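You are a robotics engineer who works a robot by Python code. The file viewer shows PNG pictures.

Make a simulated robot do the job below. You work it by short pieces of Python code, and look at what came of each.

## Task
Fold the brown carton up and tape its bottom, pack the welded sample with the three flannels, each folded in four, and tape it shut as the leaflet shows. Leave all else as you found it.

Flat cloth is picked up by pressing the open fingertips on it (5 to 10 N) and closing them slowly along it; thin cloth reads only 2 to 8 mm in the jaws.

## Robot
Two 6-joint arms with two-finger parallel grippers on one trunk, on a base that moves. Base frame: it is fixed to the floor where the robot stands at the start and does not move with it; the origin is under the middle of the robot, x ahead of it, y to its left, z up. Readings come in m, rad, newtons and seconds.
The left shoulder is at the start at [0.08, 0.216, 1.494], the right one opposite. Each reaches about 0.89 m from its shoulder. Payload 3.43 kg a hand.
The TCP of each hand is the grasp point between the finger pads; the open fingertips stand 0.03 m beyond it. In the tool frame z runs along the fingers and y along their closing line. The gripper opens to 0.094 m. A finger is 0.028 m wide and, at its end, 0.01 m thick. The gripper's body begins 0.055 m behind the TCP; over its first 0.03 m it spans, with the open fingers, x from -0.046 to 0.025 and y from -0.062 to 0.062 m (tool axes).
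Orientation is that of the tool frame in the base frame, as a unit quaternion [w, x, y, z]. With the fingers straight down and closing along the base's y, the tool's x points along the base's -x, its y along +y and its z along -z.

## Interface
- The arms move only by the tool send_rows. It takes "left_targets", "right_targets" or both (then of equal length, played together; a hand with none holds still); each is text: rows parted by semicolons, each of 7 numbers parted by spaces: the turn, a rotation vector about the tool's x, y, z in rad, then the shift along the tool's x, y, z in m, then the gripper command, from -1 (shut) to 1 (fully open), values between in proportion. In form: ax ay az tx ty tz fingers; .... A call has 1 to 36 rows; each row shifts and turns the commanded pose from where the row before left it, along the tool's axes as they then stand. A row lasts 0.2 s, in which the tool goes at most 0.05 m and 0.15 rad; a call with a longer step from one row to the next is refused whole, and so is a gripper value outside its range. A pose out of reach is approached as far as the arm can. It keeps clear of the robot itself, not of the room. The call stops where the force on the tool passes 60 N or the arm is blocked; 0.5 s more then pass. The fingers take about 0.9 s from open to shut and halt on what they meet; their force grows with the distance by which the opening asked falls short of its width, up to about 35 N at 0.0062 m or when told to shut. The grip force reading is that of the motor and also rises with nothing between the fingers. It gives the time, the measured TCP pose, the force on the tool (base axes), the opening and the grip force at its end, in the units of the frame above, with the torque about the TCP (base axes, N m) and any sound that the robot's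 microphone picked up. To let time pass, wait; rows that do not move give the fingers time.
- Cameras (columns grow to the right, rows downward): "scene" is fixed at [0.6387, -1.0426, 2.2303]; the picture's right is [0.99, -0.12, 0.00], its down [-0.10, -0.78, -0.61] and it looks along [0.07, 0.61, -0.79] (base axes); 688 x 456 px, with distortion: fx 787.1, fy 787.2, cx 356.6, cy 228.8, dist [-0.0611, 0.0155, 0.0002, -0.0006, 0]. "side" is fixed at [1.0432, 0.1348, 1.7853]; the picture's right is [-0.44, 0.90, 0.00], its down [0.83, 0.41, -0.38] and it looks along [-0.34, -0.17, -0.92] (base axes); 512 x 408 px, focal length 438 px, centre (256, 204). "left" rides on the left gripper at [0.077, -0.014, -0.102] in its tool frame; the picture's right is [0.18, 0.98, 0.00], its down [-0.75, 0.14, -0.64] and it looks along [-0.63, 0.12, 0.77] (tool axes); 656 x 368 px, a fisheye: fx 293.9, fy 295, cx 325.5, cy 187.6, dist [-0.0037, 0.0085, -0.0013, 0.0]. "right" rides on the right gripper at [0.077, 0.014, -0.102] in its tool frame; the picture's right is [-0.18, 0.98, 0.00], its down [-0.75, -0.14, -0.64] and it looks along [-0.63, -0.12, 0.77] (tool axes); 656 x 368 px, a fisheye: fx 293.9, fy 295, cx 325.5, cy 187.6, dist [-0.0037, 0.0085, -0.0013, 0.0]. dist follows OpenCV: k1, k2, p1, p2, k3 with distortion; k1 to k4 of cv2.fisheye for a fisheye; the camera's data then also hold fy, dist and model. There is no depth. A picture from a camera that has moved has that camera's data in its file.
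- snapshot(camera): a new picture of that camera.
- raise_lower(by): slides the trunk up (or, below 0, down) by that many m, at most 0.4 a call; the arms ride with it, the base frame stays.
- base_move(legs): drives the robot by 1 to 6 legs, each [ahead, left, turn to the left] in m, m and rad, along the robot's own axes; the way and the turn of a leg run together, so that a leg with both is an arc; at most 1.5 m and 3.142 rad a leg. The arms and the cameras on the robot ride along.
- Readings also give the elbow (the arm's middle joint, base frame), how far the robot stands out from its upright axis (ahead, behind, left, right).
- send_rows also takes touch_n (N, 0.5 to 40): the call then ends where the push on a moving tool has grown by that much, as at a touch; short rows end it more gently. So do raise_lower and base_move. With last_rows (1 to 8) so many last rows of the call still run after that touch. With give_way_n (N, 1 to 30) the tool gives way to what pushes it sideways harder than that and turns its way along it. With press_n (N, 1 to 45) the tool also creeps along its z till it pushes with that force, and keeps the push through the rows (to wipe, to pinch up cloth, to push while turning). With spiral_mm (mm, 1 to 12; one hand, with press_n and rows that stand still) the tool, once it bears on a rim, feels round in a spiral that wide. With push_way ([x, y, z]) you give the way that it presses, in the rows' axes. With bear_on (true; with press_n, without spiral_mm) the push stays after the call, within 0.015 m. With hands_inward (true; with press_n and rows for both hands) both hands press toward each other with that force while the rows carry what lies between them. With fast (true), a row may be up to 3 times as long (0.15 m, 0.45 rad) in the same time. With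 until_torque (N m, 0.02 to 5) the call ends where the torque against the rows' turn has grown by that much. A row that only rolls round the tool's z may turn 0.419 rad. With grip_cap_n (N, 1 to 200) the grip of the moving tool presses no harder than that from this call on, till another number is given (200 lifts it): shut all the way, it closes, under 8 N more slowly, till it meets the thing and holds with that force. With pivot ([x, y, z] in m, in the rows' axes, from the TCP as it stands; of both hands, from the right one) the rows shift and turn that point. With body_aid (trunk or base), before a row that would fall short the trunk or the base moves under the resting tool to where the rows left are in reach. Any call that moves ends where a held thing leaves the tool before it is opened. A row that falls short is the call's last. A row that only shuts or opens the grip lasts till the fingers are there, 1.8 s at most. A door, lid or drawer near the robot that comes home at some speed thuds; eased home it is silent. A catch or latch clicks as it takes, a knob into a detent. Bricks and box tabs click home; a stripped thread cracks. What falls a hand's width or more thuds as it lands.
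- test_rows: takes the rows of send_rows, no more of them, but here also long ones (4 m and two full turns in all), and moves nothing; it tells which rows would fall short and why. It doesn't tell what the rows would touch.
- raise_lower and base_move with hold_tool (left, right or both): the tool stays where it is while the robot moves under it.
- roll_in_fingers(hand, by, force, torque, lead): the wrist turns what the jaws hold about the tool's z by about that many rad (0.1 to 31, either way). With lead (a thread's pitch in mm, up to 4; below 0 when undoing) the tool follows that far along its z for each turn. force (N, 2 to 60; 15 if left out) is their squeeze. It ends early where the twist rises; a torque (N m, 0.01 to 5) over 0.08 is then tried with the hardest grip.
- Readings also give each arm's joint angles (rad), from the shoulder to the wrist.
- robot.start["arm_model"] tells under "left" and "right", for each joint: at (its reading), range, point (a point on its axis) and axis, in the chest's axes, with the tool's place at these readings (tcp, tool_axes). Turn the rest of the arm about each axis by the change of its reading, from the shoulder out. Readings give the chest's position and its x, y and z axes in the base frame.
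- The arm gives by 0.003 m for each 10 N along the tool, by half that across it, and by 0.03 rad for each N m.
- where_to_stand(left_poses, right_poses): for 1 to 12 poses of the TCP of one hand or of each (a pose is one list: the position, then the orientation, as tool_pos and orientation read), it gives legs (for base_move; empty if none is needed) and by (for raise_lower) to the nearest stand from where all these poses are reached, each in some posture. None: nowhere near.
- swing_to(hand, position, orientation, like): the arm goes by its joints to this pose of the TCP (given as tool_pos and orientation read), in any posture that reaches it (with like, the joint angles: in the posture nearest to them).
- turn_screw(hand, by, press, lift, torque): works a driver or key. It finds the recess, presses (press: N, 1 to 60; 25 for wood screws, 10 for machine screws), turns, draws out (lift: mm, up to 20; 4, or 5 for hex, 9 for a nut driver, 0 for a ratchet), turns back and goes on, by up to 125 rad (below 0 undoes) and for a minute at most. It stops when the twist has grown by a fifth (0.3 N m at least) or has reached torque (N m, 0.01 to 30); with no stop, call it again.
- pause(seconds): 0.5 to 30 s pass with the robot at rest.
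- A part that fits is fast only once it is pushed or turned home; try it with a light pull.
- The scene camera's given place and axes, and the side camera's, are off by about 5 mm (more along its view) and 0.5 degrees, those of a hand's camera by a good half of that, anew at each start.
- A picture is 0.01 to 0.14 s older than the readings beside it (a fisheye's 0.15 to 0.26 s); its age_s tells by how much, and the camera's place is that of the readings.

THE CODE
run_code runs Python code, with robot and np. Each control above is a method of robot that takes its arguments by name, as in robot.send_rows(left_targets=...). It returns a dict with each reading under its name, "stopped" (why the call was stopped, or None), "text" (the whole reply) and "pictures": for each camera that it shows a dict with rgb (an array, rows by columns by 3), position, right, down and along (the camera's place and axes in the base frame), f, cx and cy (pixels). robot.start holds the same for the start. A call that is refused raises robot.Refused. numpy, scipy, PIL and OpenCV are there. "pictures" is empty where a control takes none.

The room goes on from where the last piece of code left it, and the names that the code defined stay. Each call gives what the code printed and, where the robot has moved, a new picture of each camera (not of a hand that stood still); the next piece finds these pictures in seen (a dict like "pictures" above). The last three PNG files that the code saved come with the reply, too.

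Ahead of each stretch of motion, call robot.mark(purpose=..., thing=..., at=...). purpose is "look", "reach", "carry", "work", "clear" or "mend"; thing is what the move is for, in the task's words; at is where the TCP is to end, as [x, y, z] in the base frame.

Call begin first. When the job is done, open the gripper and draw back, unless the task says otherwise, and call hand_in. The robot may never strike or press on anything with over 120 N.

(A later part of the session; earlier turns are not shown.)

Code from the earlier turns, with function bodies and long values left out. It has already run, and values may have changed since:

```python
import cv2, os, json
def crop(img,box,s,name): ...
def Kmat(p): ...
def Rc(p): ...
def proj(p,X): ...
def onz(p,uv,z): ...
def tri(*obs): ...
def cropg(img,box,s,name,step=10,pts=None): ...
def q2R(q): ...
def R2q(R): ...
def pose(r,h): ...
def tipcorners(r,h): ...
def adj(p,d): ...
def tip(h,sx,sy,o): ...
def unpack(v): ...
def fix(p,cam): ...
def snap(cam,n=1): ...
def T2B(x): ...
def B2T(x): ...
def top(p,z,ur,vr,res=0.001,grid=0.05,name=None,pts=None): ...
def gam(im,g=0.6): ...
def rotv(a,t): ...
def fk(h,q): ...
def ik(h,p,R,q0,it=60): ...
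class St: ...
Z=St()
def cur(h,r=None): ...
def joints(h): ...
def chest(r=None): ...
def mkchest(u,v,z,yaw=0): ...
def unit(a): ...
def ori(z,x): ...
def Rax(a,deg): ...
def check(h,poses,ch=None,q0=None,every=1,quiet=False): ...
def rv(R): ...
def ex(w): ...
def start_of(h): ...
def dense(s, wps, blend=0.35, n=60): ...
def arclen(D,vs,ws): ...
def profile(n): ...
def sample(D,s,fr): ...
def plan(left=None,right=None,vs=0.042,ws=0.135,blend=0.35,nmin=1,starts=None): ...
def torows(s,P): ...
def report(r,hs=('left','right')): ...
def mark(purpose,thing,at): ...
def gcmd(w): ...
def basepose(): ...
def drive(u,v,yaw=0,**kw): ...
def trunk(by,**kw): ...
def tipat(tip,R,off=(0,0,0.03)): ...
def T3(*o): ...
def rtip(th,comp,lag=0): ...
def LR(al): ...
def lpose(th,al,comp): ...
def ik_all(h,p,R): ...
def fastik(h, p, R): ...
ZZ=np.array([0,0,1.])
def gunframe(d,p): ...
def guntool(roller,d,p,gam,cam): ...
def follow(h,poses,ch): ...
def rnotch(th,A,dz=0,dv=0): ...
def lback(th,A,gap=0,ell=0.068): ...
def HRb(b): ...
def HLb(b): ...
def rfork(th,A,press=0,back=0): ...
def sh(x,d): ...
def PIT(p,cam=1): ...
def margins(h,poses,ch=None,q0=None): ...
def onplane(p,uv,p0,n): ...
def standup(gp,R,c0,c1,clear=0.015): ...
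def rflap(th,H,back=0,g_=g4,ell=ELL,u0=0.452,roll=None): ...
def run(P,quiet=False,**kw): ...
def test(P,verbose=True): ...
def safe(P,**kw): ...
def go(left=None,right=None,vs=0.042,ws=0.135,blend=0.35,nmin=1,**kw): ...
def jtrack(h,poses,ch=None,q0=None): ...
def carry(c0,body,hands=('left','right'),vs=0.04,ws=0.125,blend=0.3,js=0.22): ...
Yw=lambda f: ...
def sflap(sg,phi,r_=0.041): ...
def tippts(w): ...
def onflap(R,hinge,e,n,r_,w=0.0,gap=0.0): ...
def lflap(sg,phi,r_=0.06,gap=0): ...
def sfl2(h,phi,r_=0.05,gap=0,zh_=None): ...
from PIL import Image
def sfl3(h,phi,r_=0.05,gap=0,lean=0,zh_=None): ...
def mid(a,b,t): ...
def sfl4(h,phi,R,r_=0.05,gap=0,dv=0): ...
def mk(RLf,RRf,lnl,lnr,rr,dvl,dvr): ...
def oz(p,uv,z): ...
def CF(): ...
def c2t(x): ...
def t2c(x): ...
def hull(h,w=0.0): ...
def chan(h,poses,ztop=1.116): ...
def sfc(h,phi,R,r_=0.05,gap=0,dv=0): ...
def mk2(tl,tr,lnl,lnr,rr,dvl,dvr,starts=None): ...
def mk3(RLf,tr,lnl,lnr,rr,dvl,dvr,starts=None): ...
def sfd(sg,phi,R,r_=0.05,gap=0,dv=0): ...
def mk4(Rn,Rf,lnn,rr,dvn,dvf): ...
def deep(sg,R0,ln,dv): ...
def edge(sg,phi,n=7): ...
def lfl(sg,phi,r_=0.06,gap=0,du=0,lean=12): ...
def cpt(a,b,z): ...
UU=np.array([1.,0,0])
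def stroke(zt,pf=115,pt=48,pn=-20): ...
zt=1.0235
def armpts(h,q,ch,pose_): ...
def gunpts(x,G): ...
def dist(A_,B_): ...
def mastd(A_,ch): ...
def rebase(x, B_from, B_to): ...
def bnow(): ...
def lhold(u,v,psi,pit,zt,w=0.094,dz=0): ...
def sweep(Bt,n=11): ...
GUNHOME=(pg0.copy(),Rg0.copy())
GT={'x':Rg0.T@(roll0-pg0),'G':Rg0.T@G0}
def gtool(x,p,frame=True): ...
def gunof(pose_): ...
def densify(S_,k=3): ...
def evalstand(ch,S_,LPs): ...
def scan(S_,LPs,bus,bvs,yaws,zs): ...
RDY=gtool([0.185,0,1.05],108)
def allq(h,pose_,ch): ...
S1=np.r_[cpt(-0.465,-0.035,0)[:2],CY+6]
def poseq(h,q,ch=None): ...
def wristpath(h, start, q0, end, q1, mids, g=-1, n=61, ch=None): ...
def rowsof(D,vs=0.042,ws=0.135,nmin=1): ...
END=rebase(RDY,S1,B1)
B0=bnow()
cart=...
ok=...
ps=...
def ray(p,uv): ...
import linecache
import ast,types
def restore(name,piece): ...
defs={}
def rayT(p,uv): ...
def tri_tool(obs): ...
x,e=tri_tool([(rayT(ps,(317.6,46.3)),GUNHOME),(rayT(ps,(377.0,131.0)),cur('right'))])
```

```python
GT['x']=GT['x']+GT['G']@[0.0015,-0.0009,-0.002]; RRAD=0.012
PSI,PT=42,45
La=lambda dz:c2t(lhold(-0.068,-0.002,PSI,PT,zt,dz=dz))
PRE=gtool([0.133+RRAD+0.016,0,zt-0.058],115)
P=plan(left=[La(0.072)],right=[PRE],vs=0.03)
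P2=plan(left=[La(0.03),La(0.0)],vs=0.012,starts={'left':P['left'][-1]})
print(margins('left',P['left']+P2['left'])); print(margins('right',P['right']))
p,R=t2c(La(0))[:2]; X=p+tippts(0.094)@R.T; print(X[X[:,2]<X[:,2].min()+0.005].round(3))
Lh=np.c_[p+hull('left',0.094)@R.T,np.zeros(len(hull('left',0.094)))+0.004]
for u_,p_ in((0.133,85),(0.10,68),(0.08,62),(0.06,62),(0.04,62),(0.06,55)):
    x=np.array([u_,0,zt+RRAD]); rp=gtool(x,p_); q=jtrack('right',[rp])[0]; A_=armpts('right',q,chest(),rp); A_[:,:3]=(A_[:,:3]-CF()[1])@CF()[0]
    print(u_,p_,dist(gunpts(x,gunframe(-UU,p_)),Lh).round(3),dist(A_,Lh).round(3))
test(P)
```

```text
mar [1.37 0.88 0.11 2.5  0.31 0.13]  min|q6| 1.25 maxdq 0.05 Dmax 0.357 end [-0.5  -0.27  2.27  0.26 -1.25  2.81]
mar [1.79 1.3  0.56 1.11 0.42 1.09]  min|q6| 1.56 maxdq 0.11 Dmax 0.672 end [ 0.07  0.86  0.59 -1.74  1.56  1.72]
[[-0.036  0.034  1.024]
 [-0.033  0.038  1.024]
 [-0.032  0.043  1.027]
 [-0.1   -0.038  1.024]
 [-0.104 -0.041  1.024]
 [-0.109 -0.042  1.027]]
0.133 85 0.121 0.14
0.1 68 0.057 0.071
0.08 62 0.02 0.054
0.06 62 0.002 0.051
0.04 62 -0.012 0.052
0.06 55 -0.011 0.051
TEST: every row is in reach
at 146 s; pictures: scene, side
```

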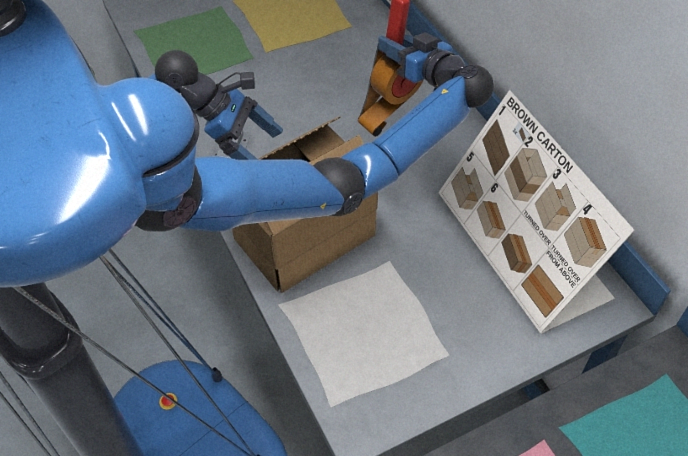

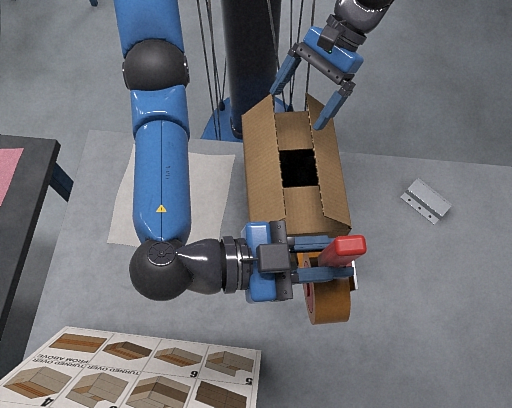

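```python
PSI,PT=40,45
La=lambda dz:c2t(lhold(-0.075,-0.002,PSI,PT,zt,dz=dz))
P=plan(left=[La(0.07)],right=[PRE],vs=0.03)
print(margins('left',P['left']))
mark('reach','long flaps of the carton',La(0.07)[0])
r=safe(P)
if not r['bad']:
    mark('work','long flaps of the carton',La(-0.004)[0])
    r=go(left=[La(-0.004)],vs=0.012,touch_n=17)
pd=snap('side',4); ps=snap('scene',4); pl=snap('left',3)
cropg(pd['rgb'],(200,60,420,300),4,'a.png',20); cropg(ps['rgb'],(200,70,440,310),4,'b.png',20)
p,R=t2c(cur('left')); X=p+tippts(0.094)@R.T; print(X[X[:,2]<X[:,2].min()+0.002].round(4))
```

```text
mar [1.34 0.95 0.11 2.5  0.31 0.08]  min|q6| 1.48 maxdq 0.06 Dmax 0.303 end [-0.53 -0.2   2.45  0.2  -1.48  2.92]
t=147.3 stopped=None
 l p=[ 0.5446 -0.2091  1.1242] F=[-0.9  1.1 -0.2] T=[-0.23  0.02  0.07] gap=0.0938 fg=0.1 q=[-0.53 -0.2   2.45  0.2  -1.48  2.92] dev=[ 0.2  1.8 -0.4] 0.001
 r p=[ 0.867  -0.1681  1.1454] F=[-0.4  1.  -2.3] T=[-0.25  0.22 -0.04] gap=0.0262 fg=34.7 q=[ 0.08  0.87  0.58 -1.74  1.56  1.71] dev=[ 0.5  0.9 -1.1] 0.007
 left joints allow a turn about the tool's z of: [5.934, 0.0] | right joints allow a turn about the tool's z of: [1.222, -4.712] | stops so far: 2, the hardest at 78 N
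t=150.8 stopped=None
 l p=[ 0.5441 -0.2111  1.0561] F=[-1.1 -3.4 12.2] T=[-0.3  -0.09  0.29] gap=0.0934 fg=0.1 q=[-0.53 -0.3   2.29  0.22 -1.22  2.87] dev=[-0.3 -0.1  5.5] 0.015
 left joints allow a turn about the tool's z of: [5.76, 0.0] | stops so far: 2, the hardest at 78 N
[[-0.0441  0.0342  1.025 ]
 [-0.0411  0.0383  1.0253]
 [-0.1059 -0.0392  1.0253]
 [-0.1094 -0.0428  1.0257]]
at 151 s; pictures: scene, right, left, side, a.png, b.png
```

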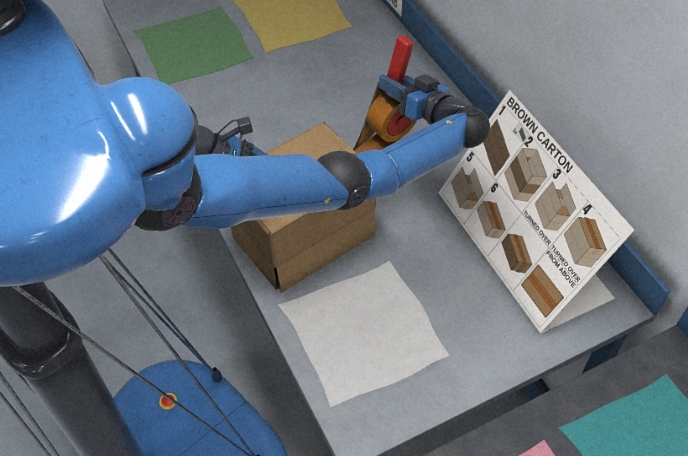

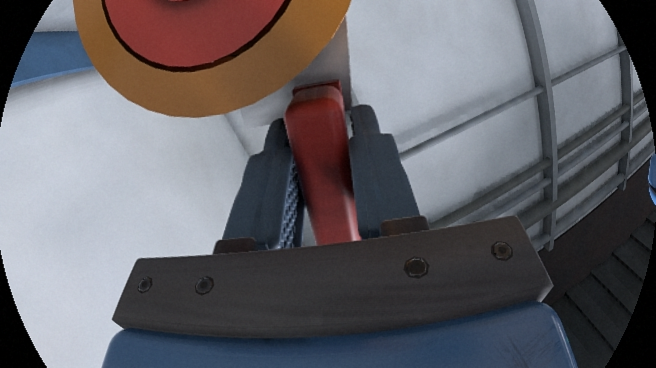

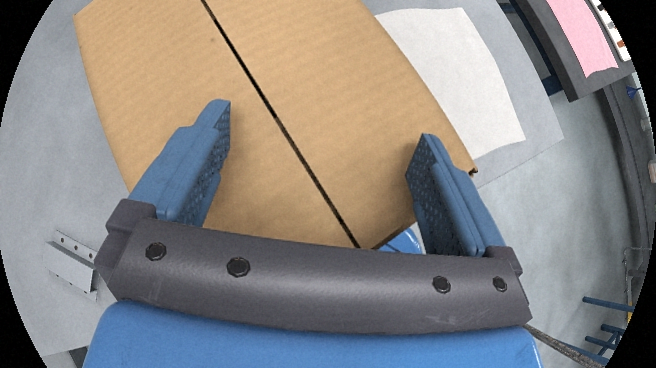

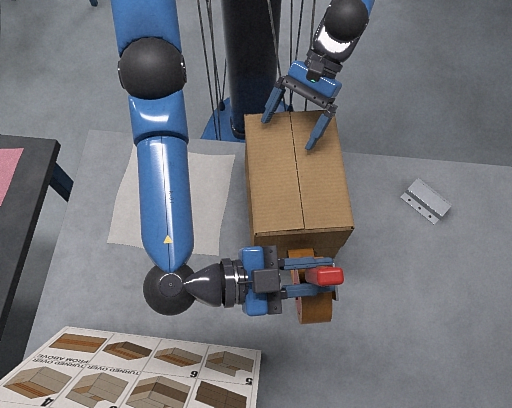

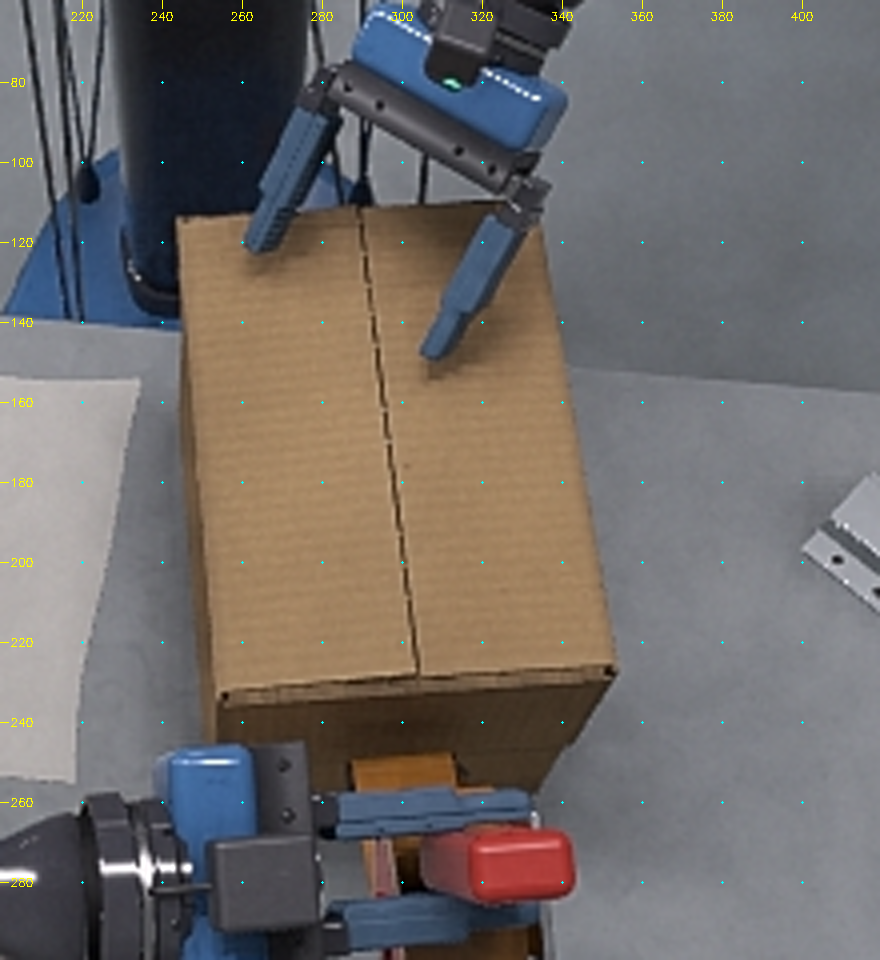

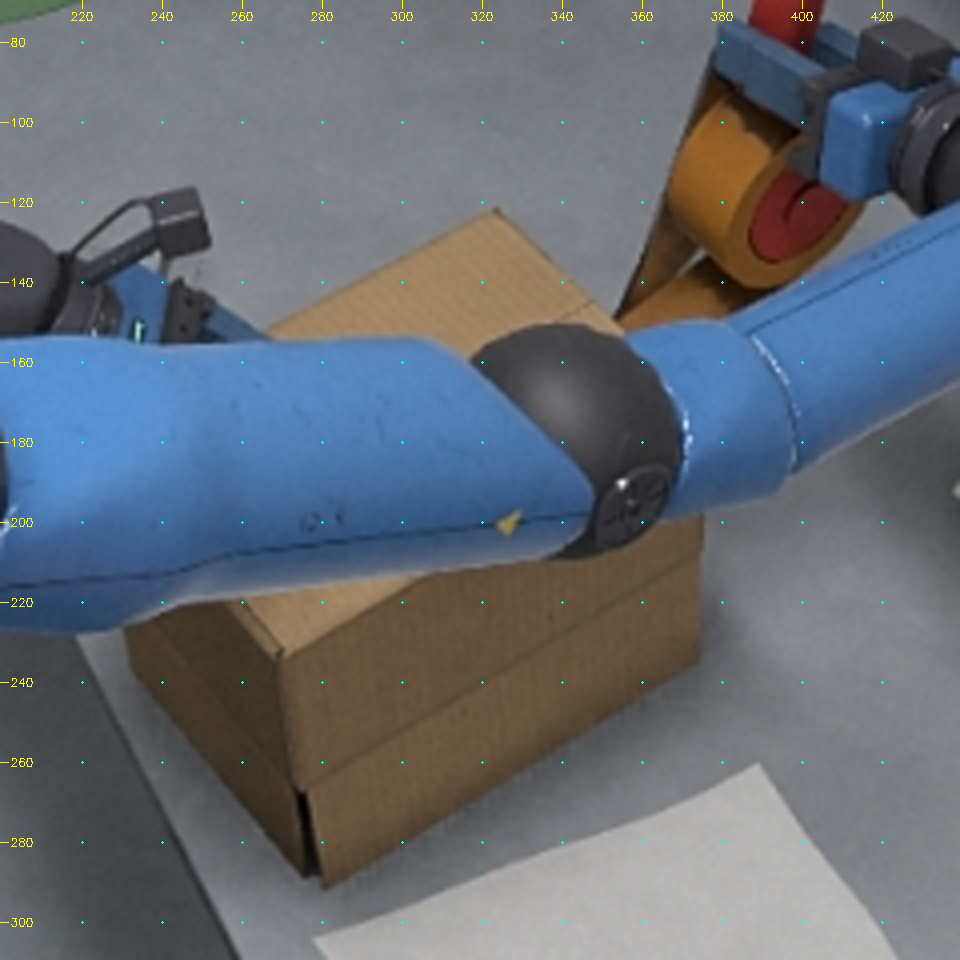

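```python
print('corners',T3((pd,(354,228)),(ps,(323.9,121.5)),(pl,(74,18))),T3((pd,(243.7,113.5)),(ps,(270.5,234)),(pl,(478,173))))
print('seam far',T3((pd,(304.3,228.5)),(ps,(348,144.5))))
for z in(1.024,):
    print([oz(pd,uv,z).round(4) for uv in[(304.3,228.5),(289.3,111.3),(254,235.3),(354,228),(243.7,113.5)]]); print([oz(pl,uv,z).round(4) for uv in[(205,2),(357,246)]])
top(pd,1.024,(0.45,0.82),(-0.34,-0.06),res=0.0004,grid=0.02,name='a.png');
x,G=gunof(cur('right')); print(t2c((x,np.eye(3)))[0]); ends=np.array([x+0.024*G[:,2],x-0.024*G[:,2]])
cropg(pd['rgb'],(270,215,340,275),14,'b.png',5,pts=proj(pd,T2B(ends)))
```

```text
corners (array([ 0.7401, -0.0816,  1.0179]), [0.0006, 0.0015, 0.0012]) (array([ 0.5132, -0.3123,  1.0219]), [0.0003, 0.0014, 0.0015])
seam far (array([ 0.7529, -0.174 ,  1.0271]), [0.0001, 0.0001])
[array([ 0.7519, -0.1737,  1.024 ]), array([ 0.5002, -0.2191,  1.024 ]), array([ 0.7741, -0.2643,  1.024 ]), array([ 0.7418, -0.083 ,  1.024 ]), array([ 0.5149, -0.3118,  1.024 ])]
[array([ 0.681 , -0.1892,  1.024 ]), array([ 0.5046, -0.2203,  1.024 ])]
[0.1613 0.0011 0.965 ]
at 151 s; pictures: a.png, b.png
```

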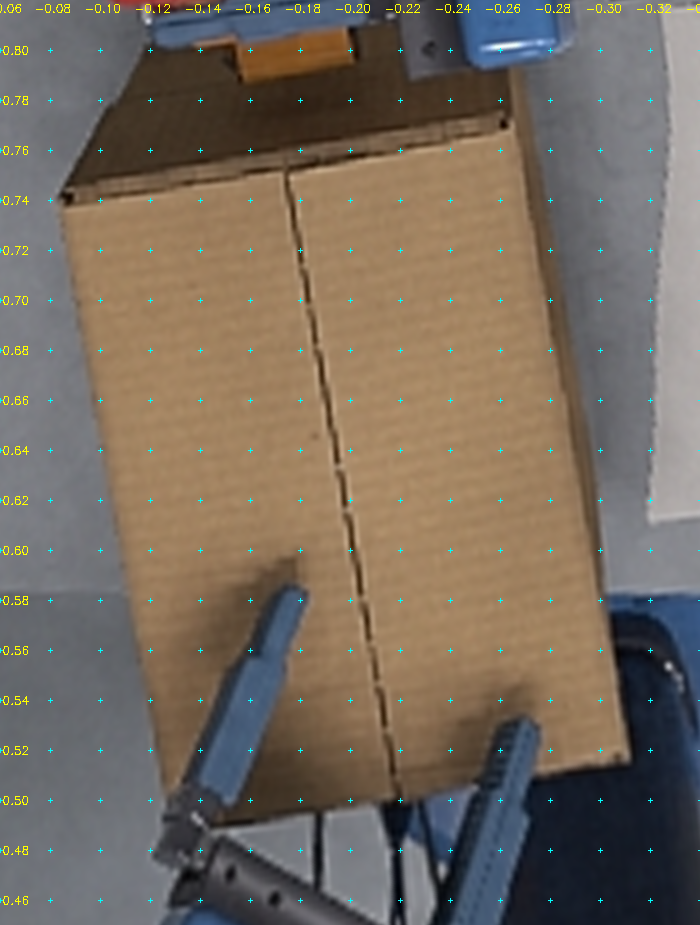

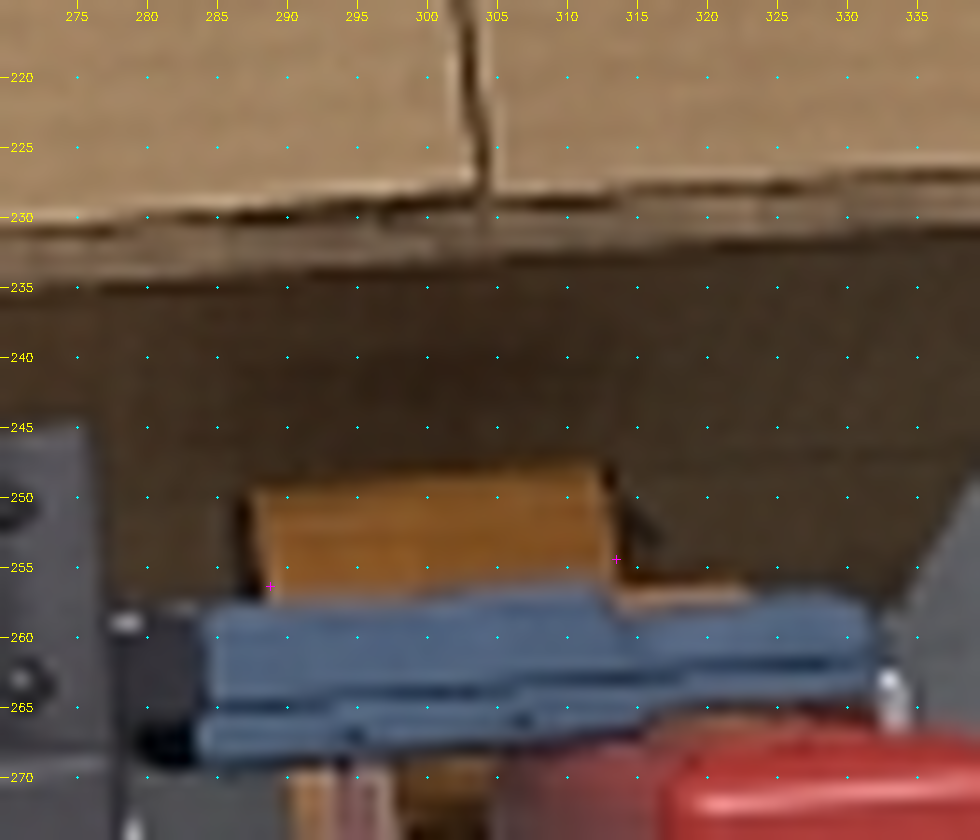

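```python
CC=np.array([0.628,-0.1965]); CY=10.3; zt=1.0255
def rstate(r=None):
    r=r or Z.r; x,G=gunof(cur('right',r)); Q=CF()[0]
    print(' roller',t2c((x,np.eye(3)))[0].round(4),'pitch %.1f'%np.degrees(np.arctan2(G[2,0],-(Q.T@G[:,0])[0])),'Fc',(Q.T@B2T(r['right_wrist_force'])).round(1),'Tc',(Q.T@B2T(r['right_torque'])).round(2),'| left Fc',(Q.T@B2T(r['left_wrist_force'])).round(1))
rstate()
XW=0.1325+RRAD
tgt=gtool([XW-0.006,0,zt-0.060],115)
mark('work','tape on the carton bottom',tgt[0])
r=go(right=[tgt],vs=0.008); rstate()
pd=snap('side',4); ps=snap('scene',4)
cropg(pd['rgb'],(240,200,360,300),8,'a.png',10)
```

```text
roller [ 0.1601 -0.0038  0.965 ] pitch 114.8 Fc [-0.4  0.8 -2.5] Tc [-0.19  0.3  -0.13] | left Fc [-1.7 -3.2 12.2]
t=152.2 stopped=None
 r p=[ 0.8457 -0.1669  1.1471] F=[ 4.9  1.3 -3.1] T=[ 0.21 -0.5  -0.01] gap=0.0262 fg=35.1 q=[ 0.07  0.74  0.84 -1.74  1.56  1.81] dev=[1.  0.9 0.6] 0.029
 right joints allow a turn about the tool's z of: [1.047, -4.712] | stops so far: 2, the hardest at 78 N
 roller [0.1449 0.0016 0.9639] pitch 113.4 Fc [ 5.   0.4 -3.1] Tc [ 0.11 -0.53 -0.01] | left Fc [-1.6 -2.8 11.3]
at 152 s; pictures: scene, right, side, a.png
```

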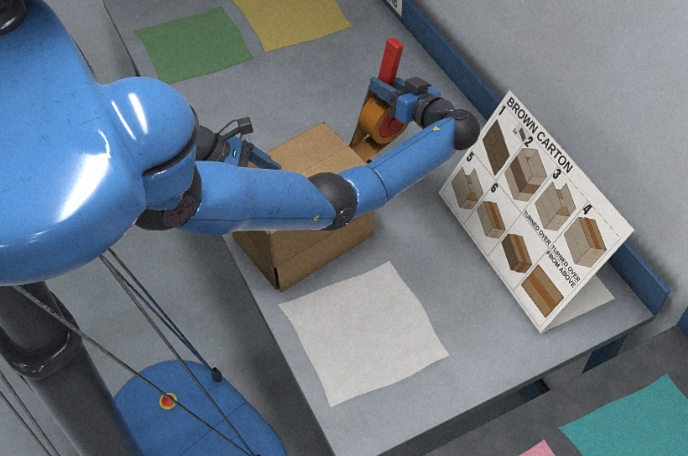

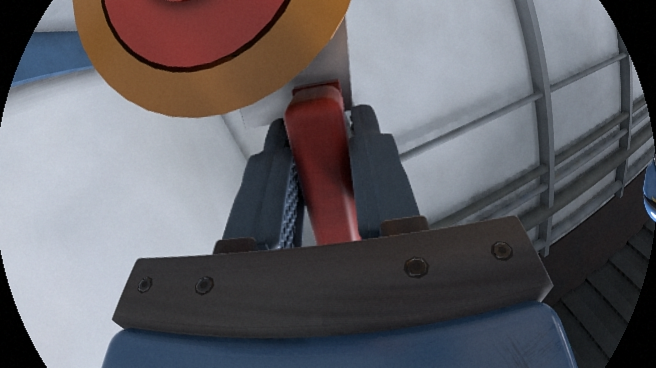

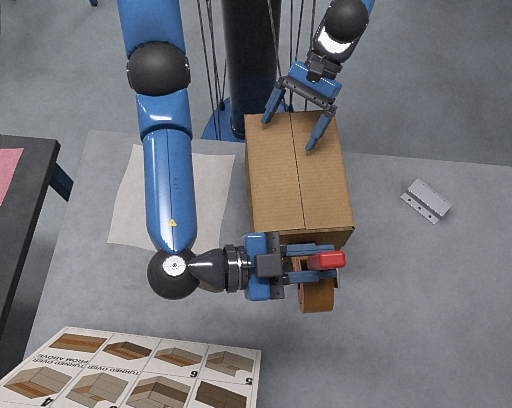

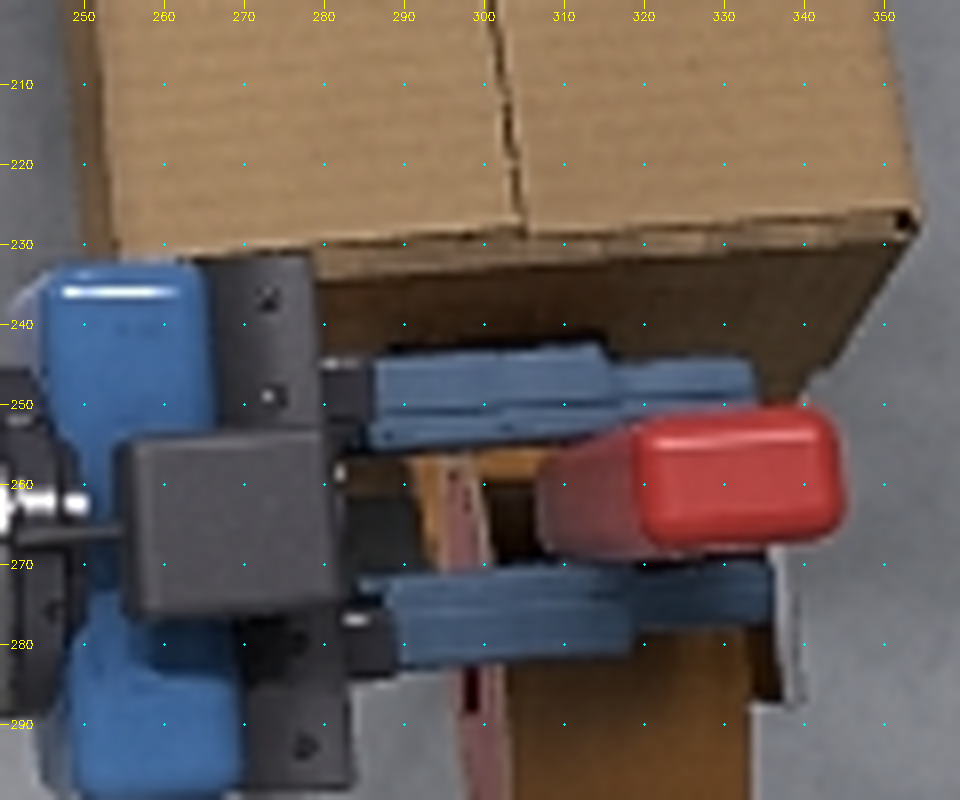

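```python
def gcmdpose(x,nrm,p,F):
    G=gunframe(-UU,p); s=G[:,1]; f=F*np.array(nrm); d=-(0.22e-3*f+1.05e-3*(f@s)*s)
    return gtool(np.array(x)+np.array(nrm)*(d@nrm),p)
def edgepath(sg,zt,L=0.1325,n=9):
    # roller centres and normals from the end wall up over the edge to the top (sg=+1 far end)
    o=[]
    for a in np.linspace(0,90,n):
        t=np.radians(a); nr=np.array([sg*np.cos(t),0,np.sin(t)]); cs=[np.array([sg*L,0,zt-0.006]),np.array([sg*(L-0.0055),0,zt])]
        w=np.clip((a-35)/20,0,1); o.append((cs[0]*(1-w)+cs[1]*w+RRAD*nr,nr))
    return o
E=edgepath(1,zt); VO=np.array([0,-0.001,0])
Wp=[gcmdpose(np.array([XW,0,zt-0.03])+VO,UU,114,5.5)]+[gcmdpose(x+VO,nr,p_,5.5) for (x,nr),p_ in zip(E,np.linspace(111,68,len(E)))]+[gcmdpose(np.array([0.08,0,zt+RRAD])+VO,ZZ,61,7)]
P=plan(right=Wp,vs=0.016,ws=0.09,blend=0.2); print(len(P['right']),margins('right',P['right']))
mark('work','tape on the carton bottom',Wp[-1][0])
r=safe(P); rstate()
pd=snap('side',4); ps=snap('scene',4); pl=snap('left',2)
cropg(pd['rgb'],(230,160,370,300),7,'a.png',10); cropg(ps['rgb'],(280,60,420,200),7,'b.png',10)
```

```text
20 mar [1.8  1.13 0.43 1.08 0.41 1.01]  min|q6| 1.48 maxdq 0.11 Dmax 0.650 end [ 0.03 -0.02  2.14 -1.79  1.48  1.45]
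t=156.6 stopped=None
 r p=[ 0.6103 -0.2105  1.2056] F=[2.9 0.1 2.2] T=[ 0.22 -0.17  0.14] gap=0.0262 fg=34.8 q=[ 0.03 -0.02  2.14 -1.78  1.47  1.44] dev=[-0.6  0.8  0.3] 0.010
 right joints allow a turn about the tool's z of: [1.571, -4.363] | heard: rip, rip | stops so far: 2, the hardest at 78 N
 roller [ 0.0812 -0.0003  1.0355] pitch 60.5 Fc [ 2.9 -0.4  2.2] Tc [ 0.18 -0.2   0.14] | left Fc [-0.8 -1.   7.2]
at 157 s; pictures: scene, right, side, a.png, b.png
```

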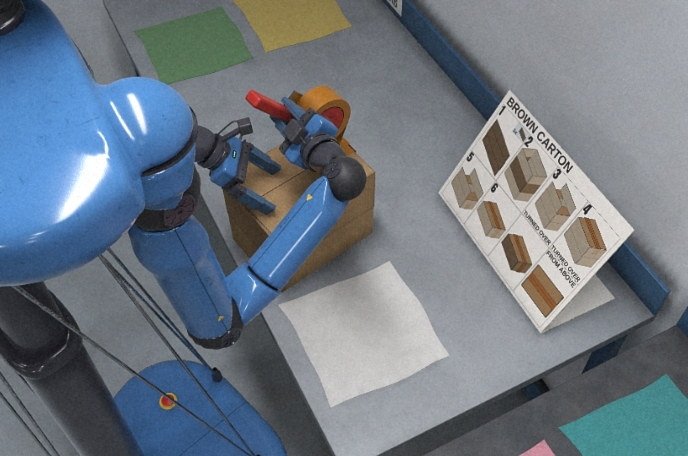

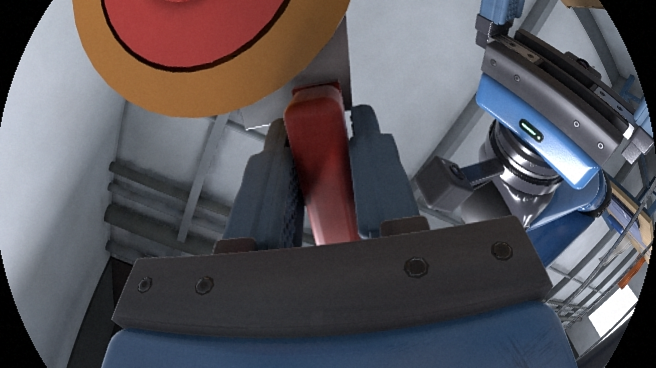

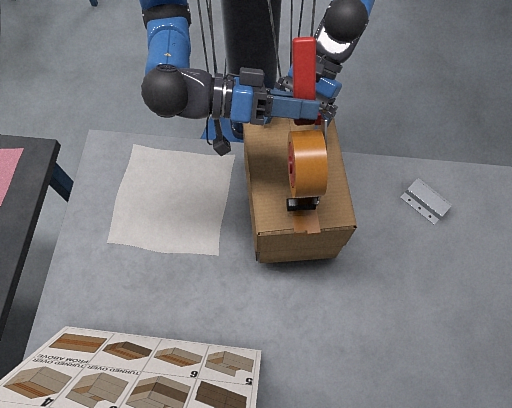

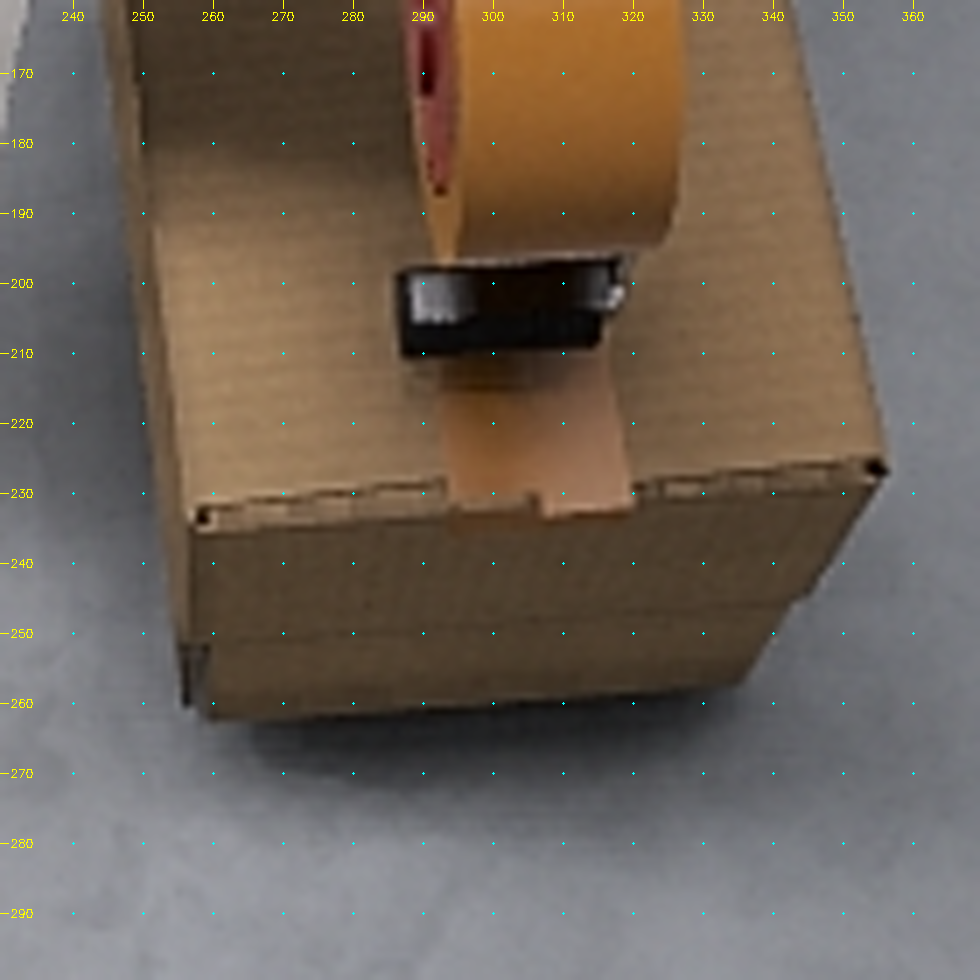

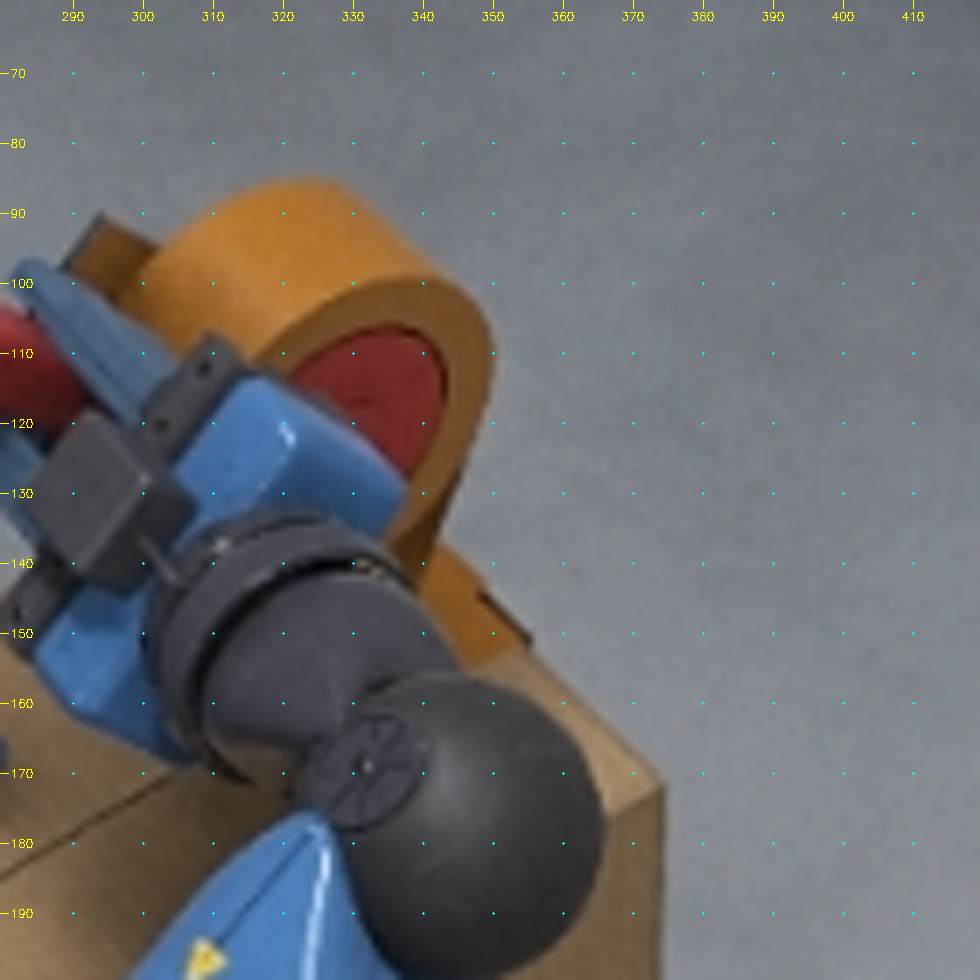

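```python
pd=snap('side',16)
def planeview(p,o,ex_,ey_,xr,yr,res=0.0005,name=None,gain=1.0,grid=0.02):
    xs=np.arange(xr[0],xr[1],res); ys=np.arange(yr[1],yr[0],-res); X,Y=np.meshgrid(xs,ys)
    P_=np.array(o)+X[...,None]*np.array(ex_)+Y[...,None]*np.array(ey_); uv=proj(p,T2B(P_.reshape(-1,3))).reshape(X.shape+(2,)).astype(np.float32)
    im=np.clip(cv2.remap(p['rgb'],uv[...,0],uv[...,1],cv2.INTER_CUBIC).astype(float)*gain,0,255).astype(np.uint8)
    if grid:
        for y in np.arange(np.ceil(yr[0]/grid)*grid,yr[1],grid):
            j=int((yr[1]-y)/res); cv2.putText(im,'%.2f'%y,(2,j+4),0,0.38,(255,255,0),1)
            for x in np.arange(np.ceil(xr[0]/grid)*grid,xr[1],grid): cv2.circle(im,(int((x-xr[0])/res),j),1,(0,255,255),-1)
        for x in np.arange(np.ceil(xr[0]/grid)*grid,xr[1],grid): cv2.putText(im,'%.2f'%x,(int((x-xr[0])/res)-14,12),0,0.33,(255,255,0),1)
    if name: Image.fromarray(im).save(name)
    return im
print([oz(pd,uv,1.021).round(4) for uv in[(256.5,235.3),(356.5,228)]])
Q=CF()[0]
planeview(pd,cpt(0.1325,0,zt),Q[:,1],ZZ,(-0.11,0.12),(-0.22,0.03),0.00025,'a.png',2.0)
im=np.clip(pd['rgb'].astype(float)*2.0,0,255).astype(np.uint8); cropg(im,(275,190,340,260),14,'b.png',5)
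print(Z.r['text'][-300:])
```

```text
[array([ 0.7726, -0.2598,  1.021 ]), array([ 0.7402, -0.0778,  1.021 ])]
l left (down, up): [-0.793, 0.047]
robot x, y, heading: [0.2696, -0.2349, 0.645]
stands out: [0.48, 0.37, 0.37, 0.34]
chest position: [0.2722, -0.2313, 1.4614]
chest axes: [[0.7988, 0.6016, 0.0004], [-0.6016, 0.7988, 0.0], [-0.0003, -0.0003, 1.0]]
heard: rip, rip
stops so far: 2, the hardest at 78 N
at 157 s; pictures: a.png, b.png
```

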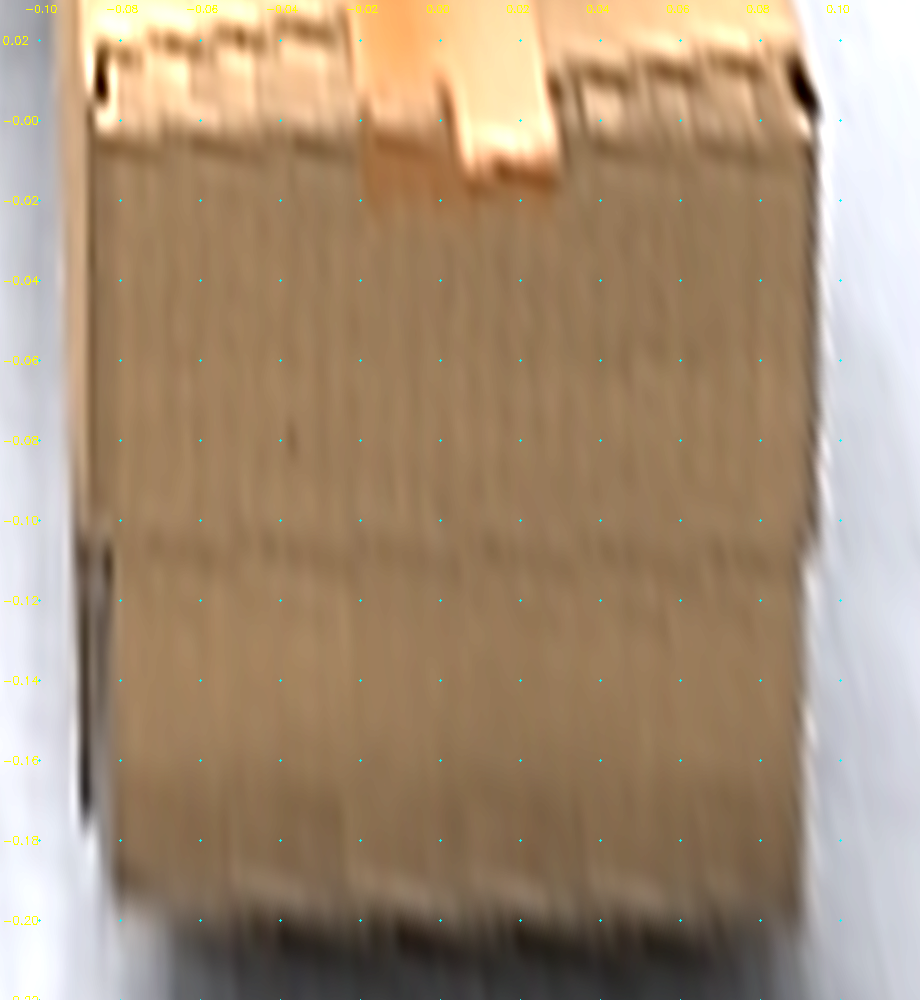

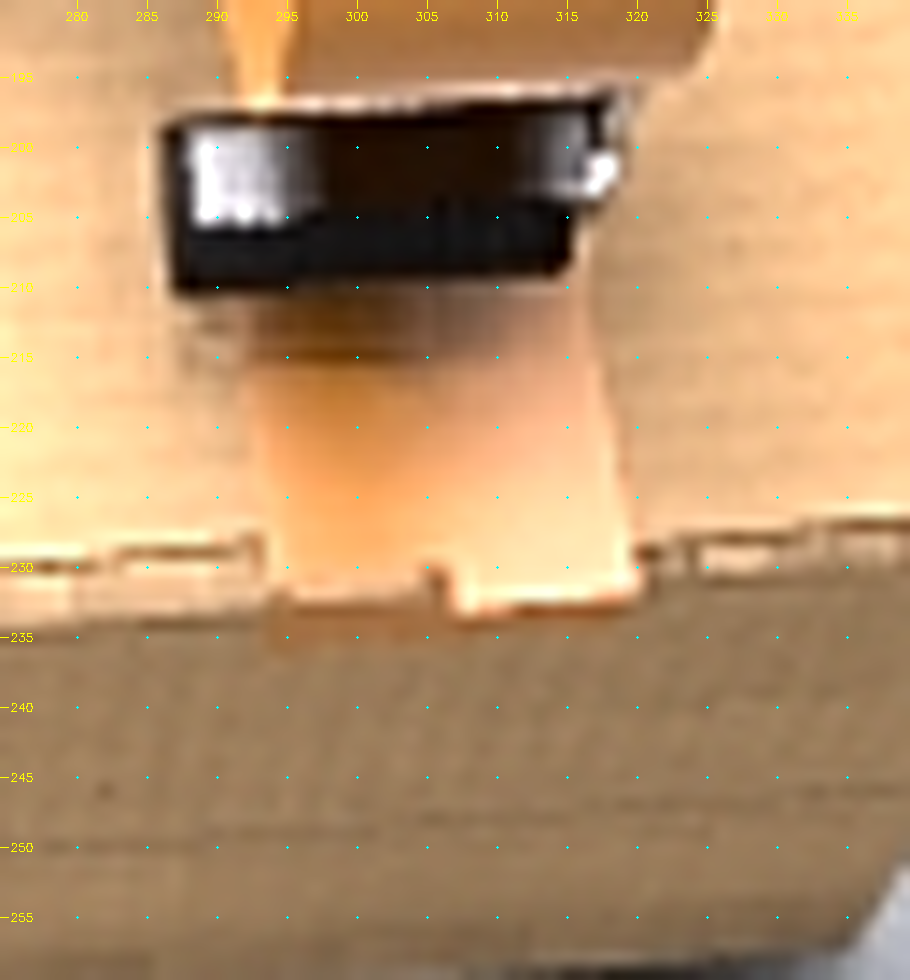

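```python
def ongun(p,uv,pose_,nn):
    x,G=gunof(pose_); X=onplane(p,uv,x+nn*G[:,2],G[:,2]); return (G.T@(X-x)).round(4)
Rr=Rax('z',np.degrees(0.28951)-np.degrees(0.78851))@END[1]; pose_r=(np.array([0.8662,-0.1611,1.242]),Rr)
for nm,uv in(('roller end',(377,131)),('tab end',(386,122.3)),('tab start',(381.5,129))): print(nm,ongun(ps,uv,pose_r,-0.0255 if nm!='roller end' else -0.0265))
x,G=gunof(cur('right'))
for uv in[(288.5,205.5),(288.3,198.5),(287.5,210.3)]:
    c,d=rayT(pd,uv); c=G.T@(c-x); d=G.T@d
    print(uv,[ (c+d*t).round(4).tolist() for t in [(-0.02-c[1])/d[1],(-0.01-c[1])/d[1],(-0.03-c[1])/d[1]]], d.round(3))
pl=snap('left',3); ps=snap('scene',4)
Image.fromarray(cv2.resize(pl['rgb'],None,fx=2,fy=2,interpolation=cv2.INTER_CUBIC)).save('a.png')
```

```text
roller end [-0.0015 -0.0023 -0.0265]
tab end [ 0.0153 -0.0229 -0.0255]
tab start [-0.0002 -0.0156 -0.0255]
(288.5, 205.5) [[0.0139, -0.02, -0.0272], [0.0059, -0.01, -0.0258], [0.0219, -0.03, -0.0285]] [-0.621  0.777  0.102]
(288.3, 198.5) [[0.0297, -0.02, -0.0276], [0.022, -0.01, -0.0263], [0.0375, -0.03, -0.0289]] [-0.609  0.787  0.102]
(287.5, 210.3) [[0.003, -0.02, -0.0289], [-0.0052, -0.01, -0.0276], [0.0111, -0.03, -0.0302]] [-0.63   0.77   0.099]
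at 157 s; pictures: a.png
```

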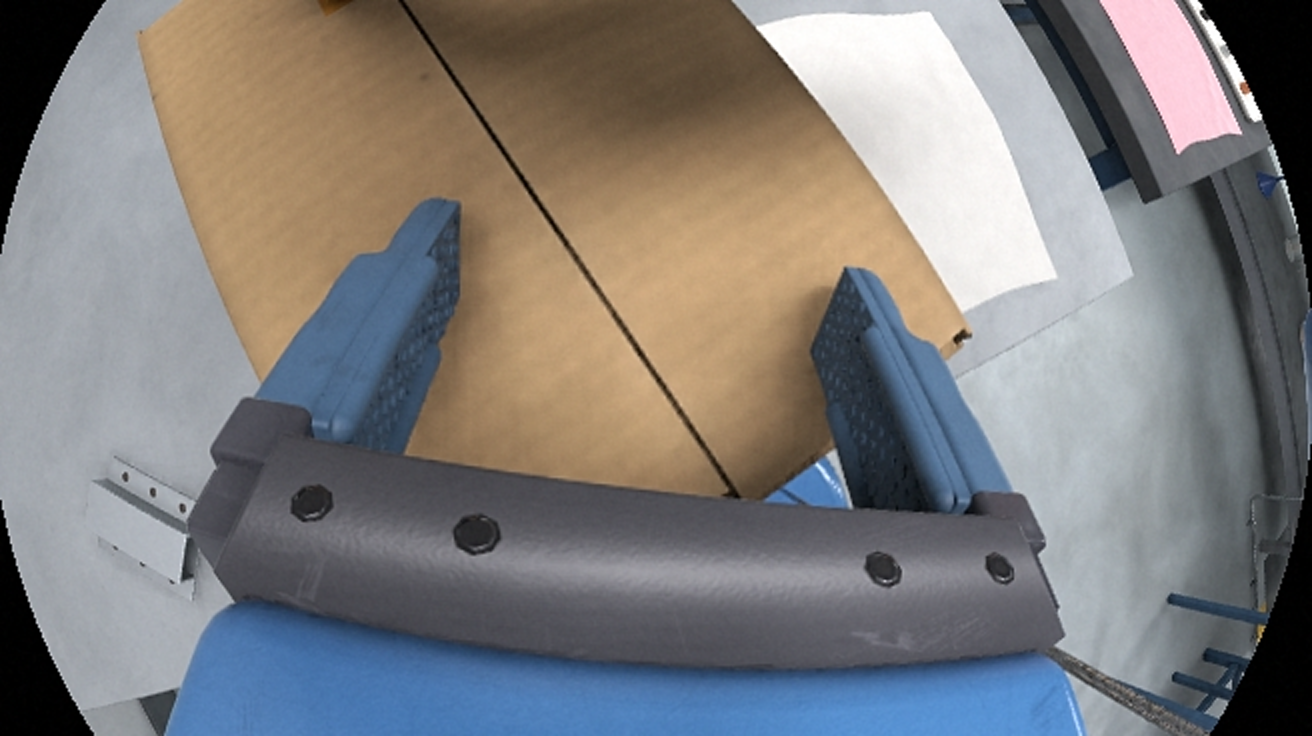

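```python
c,C=chest(); B=bnow(); Q=CF()[0]
seq=[gtool([0.081,0,zt+RRAD],p_) for p_ in(61,90,120,155)]+[gtool([0.17,0,zt+0.03],140),gtool([XW+0.012,0,zt-0.055],130)]
for du,dz in((0,0),(0.03,0),(0.045,0),(0,-0.05),(0,-0.08)):
    ch=(c+Q[:,0]*du+ZZ*dz,C)
    print(du,dz,'R',margins('right',seq,ch)); print('    L',margins('left',[cur('left'),c2t(lhold(-0.075,0,45,45,zt,dz=0.012)),c2t(lhold(-0.01,0.06,75,45,zt))],ch))
for x in seq: print(allq('right',x,chest())[1].round(3),end=' ')
```

```text
0 0 R out of reach 0.724
    L mar [1.34 0.85 0.26 2.08 0.27 0.13]  min|q6| 1.21 maxdq 0.72 Dmax 0.445 end [-0.05  0.06  1.95  0.78 -1.74  2.02]
0.03 0 R out of reach 0.697
    L mar [1.28 0.77 0.19 2.08 0.26 0.08]  min|q6| 1.18 maxdq 0.75 Dmax 0.421 end [-0.05 -0.02  2.04  0.78 -1.75  2.02]
0.045 0 R out of reach 0.684
    L mar [1.24 0.73 0.16 2.08 0.26 0.05]  min|q6| 1.16 maxdq 0.77 Dmax 0.409 end [-0.05 -0.06  2.08  0.78 -1.75  2.02]
0 -0.05 R out of reach 0.704
    L mar [1.34 0.91 0.14 2.06 0.16 0.09]  min|q6| 1.39 maxdq 0.66 Dmax 0.418 end [-0.05  0.11  2.05  0.8  -1.85  2.13]
0 -0.08 R out of reach 0.693
    L mar [1.34 0.96 0.08 2.04 0.09 0.07]  min|q6| 1.51 maxdq 0.62 Dmax 0.404 end [-0.05  0.15  2.1   0.83 -1.91  2.21]
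0.394 0.474 0.593 0.724 0.748 0.729
at 157 s; pictures: none, as the robot has not moved
```

```python
seq=[gtool([0.081,0,zt+RRAD],p_) for p_ in(61,90,120,155)]+[gtool([0.15,0,zt+0.035],130),gtool([XW+0.012,0,zt],126),gtool([XW+0.01,0,zt-0.055],128)]
Lseq=[cur('left'),c2t(lhold(-0.075,0,45,45,zt,dz=0.012)),c2t(lhold(-0.01,0.06,75,45,zt))]
SD2=densify(stroke(zt))[12:]
for du,dv,dy in((0,0,15),(0.0,0,20),(0.02,0,15),(0.02,-0.04,18),(0.0,-0.04,22)):
    ch=(c+Q[:,0]*du+Q[:,1]*dv,Rax('z',dy)@C)
    print(du,dv,dy,'R',margins('right',seq,ch)); print('    L',margins('left',Lseq,ch))
    cc=t2c((ch[0],np.eye(3)))[0]; yw=B[2]+dy-CY
    for back in(0.15,0.19,0.22): print('      end part, back',back,np.round(evalstand(mkchest(cc[0]-back,cc[1],1.461,np.radians(yw)),SD2,[lhold(-0.01,0.06,75,45,zt)]*2) or 0,3))
```

```text
0 0 15 R mar [1.47 1.01 0.29 1.12 0.3  0.69]  min|q6| 1.57 maxdq 1.06 Dmax 0.679 end [ 0.39  0.85  0.56 -1.74  1.64  1.88]
    L mar [1.14 1.02 0.41 2.1  0.32 0.19]  min|q6| 1.25 maxdq 0.70 Dmax 0.494 end [-0.34  0.21  1.75  0.77 -1.69  2.01]
      end part, back 0.15 [0.237 0.51  0.105 0.011 1.472]
      end part, back 0.19 [0.313 0.207 0.105 0.015 1.453]
      end part, back 0.22 0
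0.0 0 20 R mar [1.32 0.97 0.25 1.12 0.27 0.63]  min|q6| 1.62 maxdq 0.91 Dmax 0.667 end [ 0.5   0.76  0.73 -1.74  1.67  1.96]
    L mar [1.08 1.07 0.46 2.1  0.33 0.21]  min|q6| 1.26 maxdq 0.69 Dmax 0.512 end [-0.43  0.27  1.67  0.77 -1.68  1.99]
      end part, back 0.15 [ 0.215  0.39   0.105 -0.043  1.559]
      end part, back 0.19 [ 0.287  0.022  0.105 -0.022  1.547]
      end part, back 0.22 0
0.02 0 15 R mar [1.46 0.95 0.23 1.13 0.29 0.59]  min|q6| 1.57 maxdq 0.87 Dmax 0.662 end [ 0.39  0.73  0.79 -1.73  1.65  1.99]
    L mar [1.11 0.96 0.35 2.09 0.3  0.16]  min|q6| 1.24 maxdq 0.70 Dmax 0.478 end [-0.34  0.16  1.82  0.77 -1.7   2.02]
      end part, back 0.15 [0.204 0.471 0.105 0.007 1.479]
      end part, back 0.19 [0.274 0.39  0.105 0.014 1.463]
      end part, back 0.22 [0.331 0.114 0.105 0.015 1.45 ]
0.02 -0.04 18 R mar [1.48 0.93 0.21 1.07 0.34 0.55]  min|q6| 1.46 maxdq 0.82 Dmax 0.654 end [ 0.38  0.69  0.86 -1.73  1.61  2.03]
    L mar [1.22 0.96 0.36 2.07 0.25 0.3 ]  min|q6| 1.28 maxdq 0.65 Dmax 0.490 end [-0.29  0.2   1.76  0.79 -1.76  1.94]
      end part, back 0.15 [0.193 0.449 0.103 0.036 1.06 ]
      end part, back 0.19 [0.26  0.259 0.105 0.038 1.181]
      end part, back 0.22 0
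0.0 -0.04 22 R mar [1.39 0.95 0.24 1.09 0.33 0.59]  min|q6| 1.51 maxdq 0.87 Dmax 0.662 end [ 0.47  0.73  0.79 -1.73  1.62  2.  ]
    L mar [1.18 1.06 0.46 2.07 0.28 0.33]  min|q6| 1.29 maxdq 0.65 Dmax 0.521 end [-0.37  0.3   1.63  0.79 -1.73  1.92]
      end part, back 0.15 [0.205 0.295 0.105 0.018 1.246]
      end part, back 0.19 0
      end part, back 0.22 0
at 157 s; pictures: none, as the robot has not moved
```

```python
x0=np.array([0.081,-0.001,zt+RRAD-0.001])
Wp=[gcmdpose(x0,ZZ,p_,5) for p_ in np.linspace(66,128,8)]
mark('mend','tape on the carton bottom',Wp[-1][0])
r=go(right=Wp,vs=0.025,ws=0.12,blend=0.3); rstate()
pd=snap('side',4); ps=snap('scene',4)
cropg(pd['rgb'],(230,160,370,300),7,'a.png',10); cropg(ps['rgb'],(290,70,430,210),7,'b.png',10)
```

```text
t=159.9 stopped=None
 r p=[ 0.8266 -0.1718  1.1914] F=[-1.2  0.5  2.5] T=[-0.08  0.51 -0.19] gap=0.0262 fg=35.0 q=[ 0.07  0.7   1.04 -1.72  1.64  2.23] dev=[ 0.2  0.3 -0.4] 0.007
 right joints allow a turn about the tool's z of: [0.698, -5.236] | stops so far: 2, the hardest at 78 N
 roller [ 0.0801 -0.0009  1.0338] pitch 128.4 Fc [-1.1  0.7  2.5] Tc [ 0.01  0.51 -0.19] | left Fc [-1.  -1.4  6.9]
at 160 s; pictures: scene, right, side, a.png, b.png
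```

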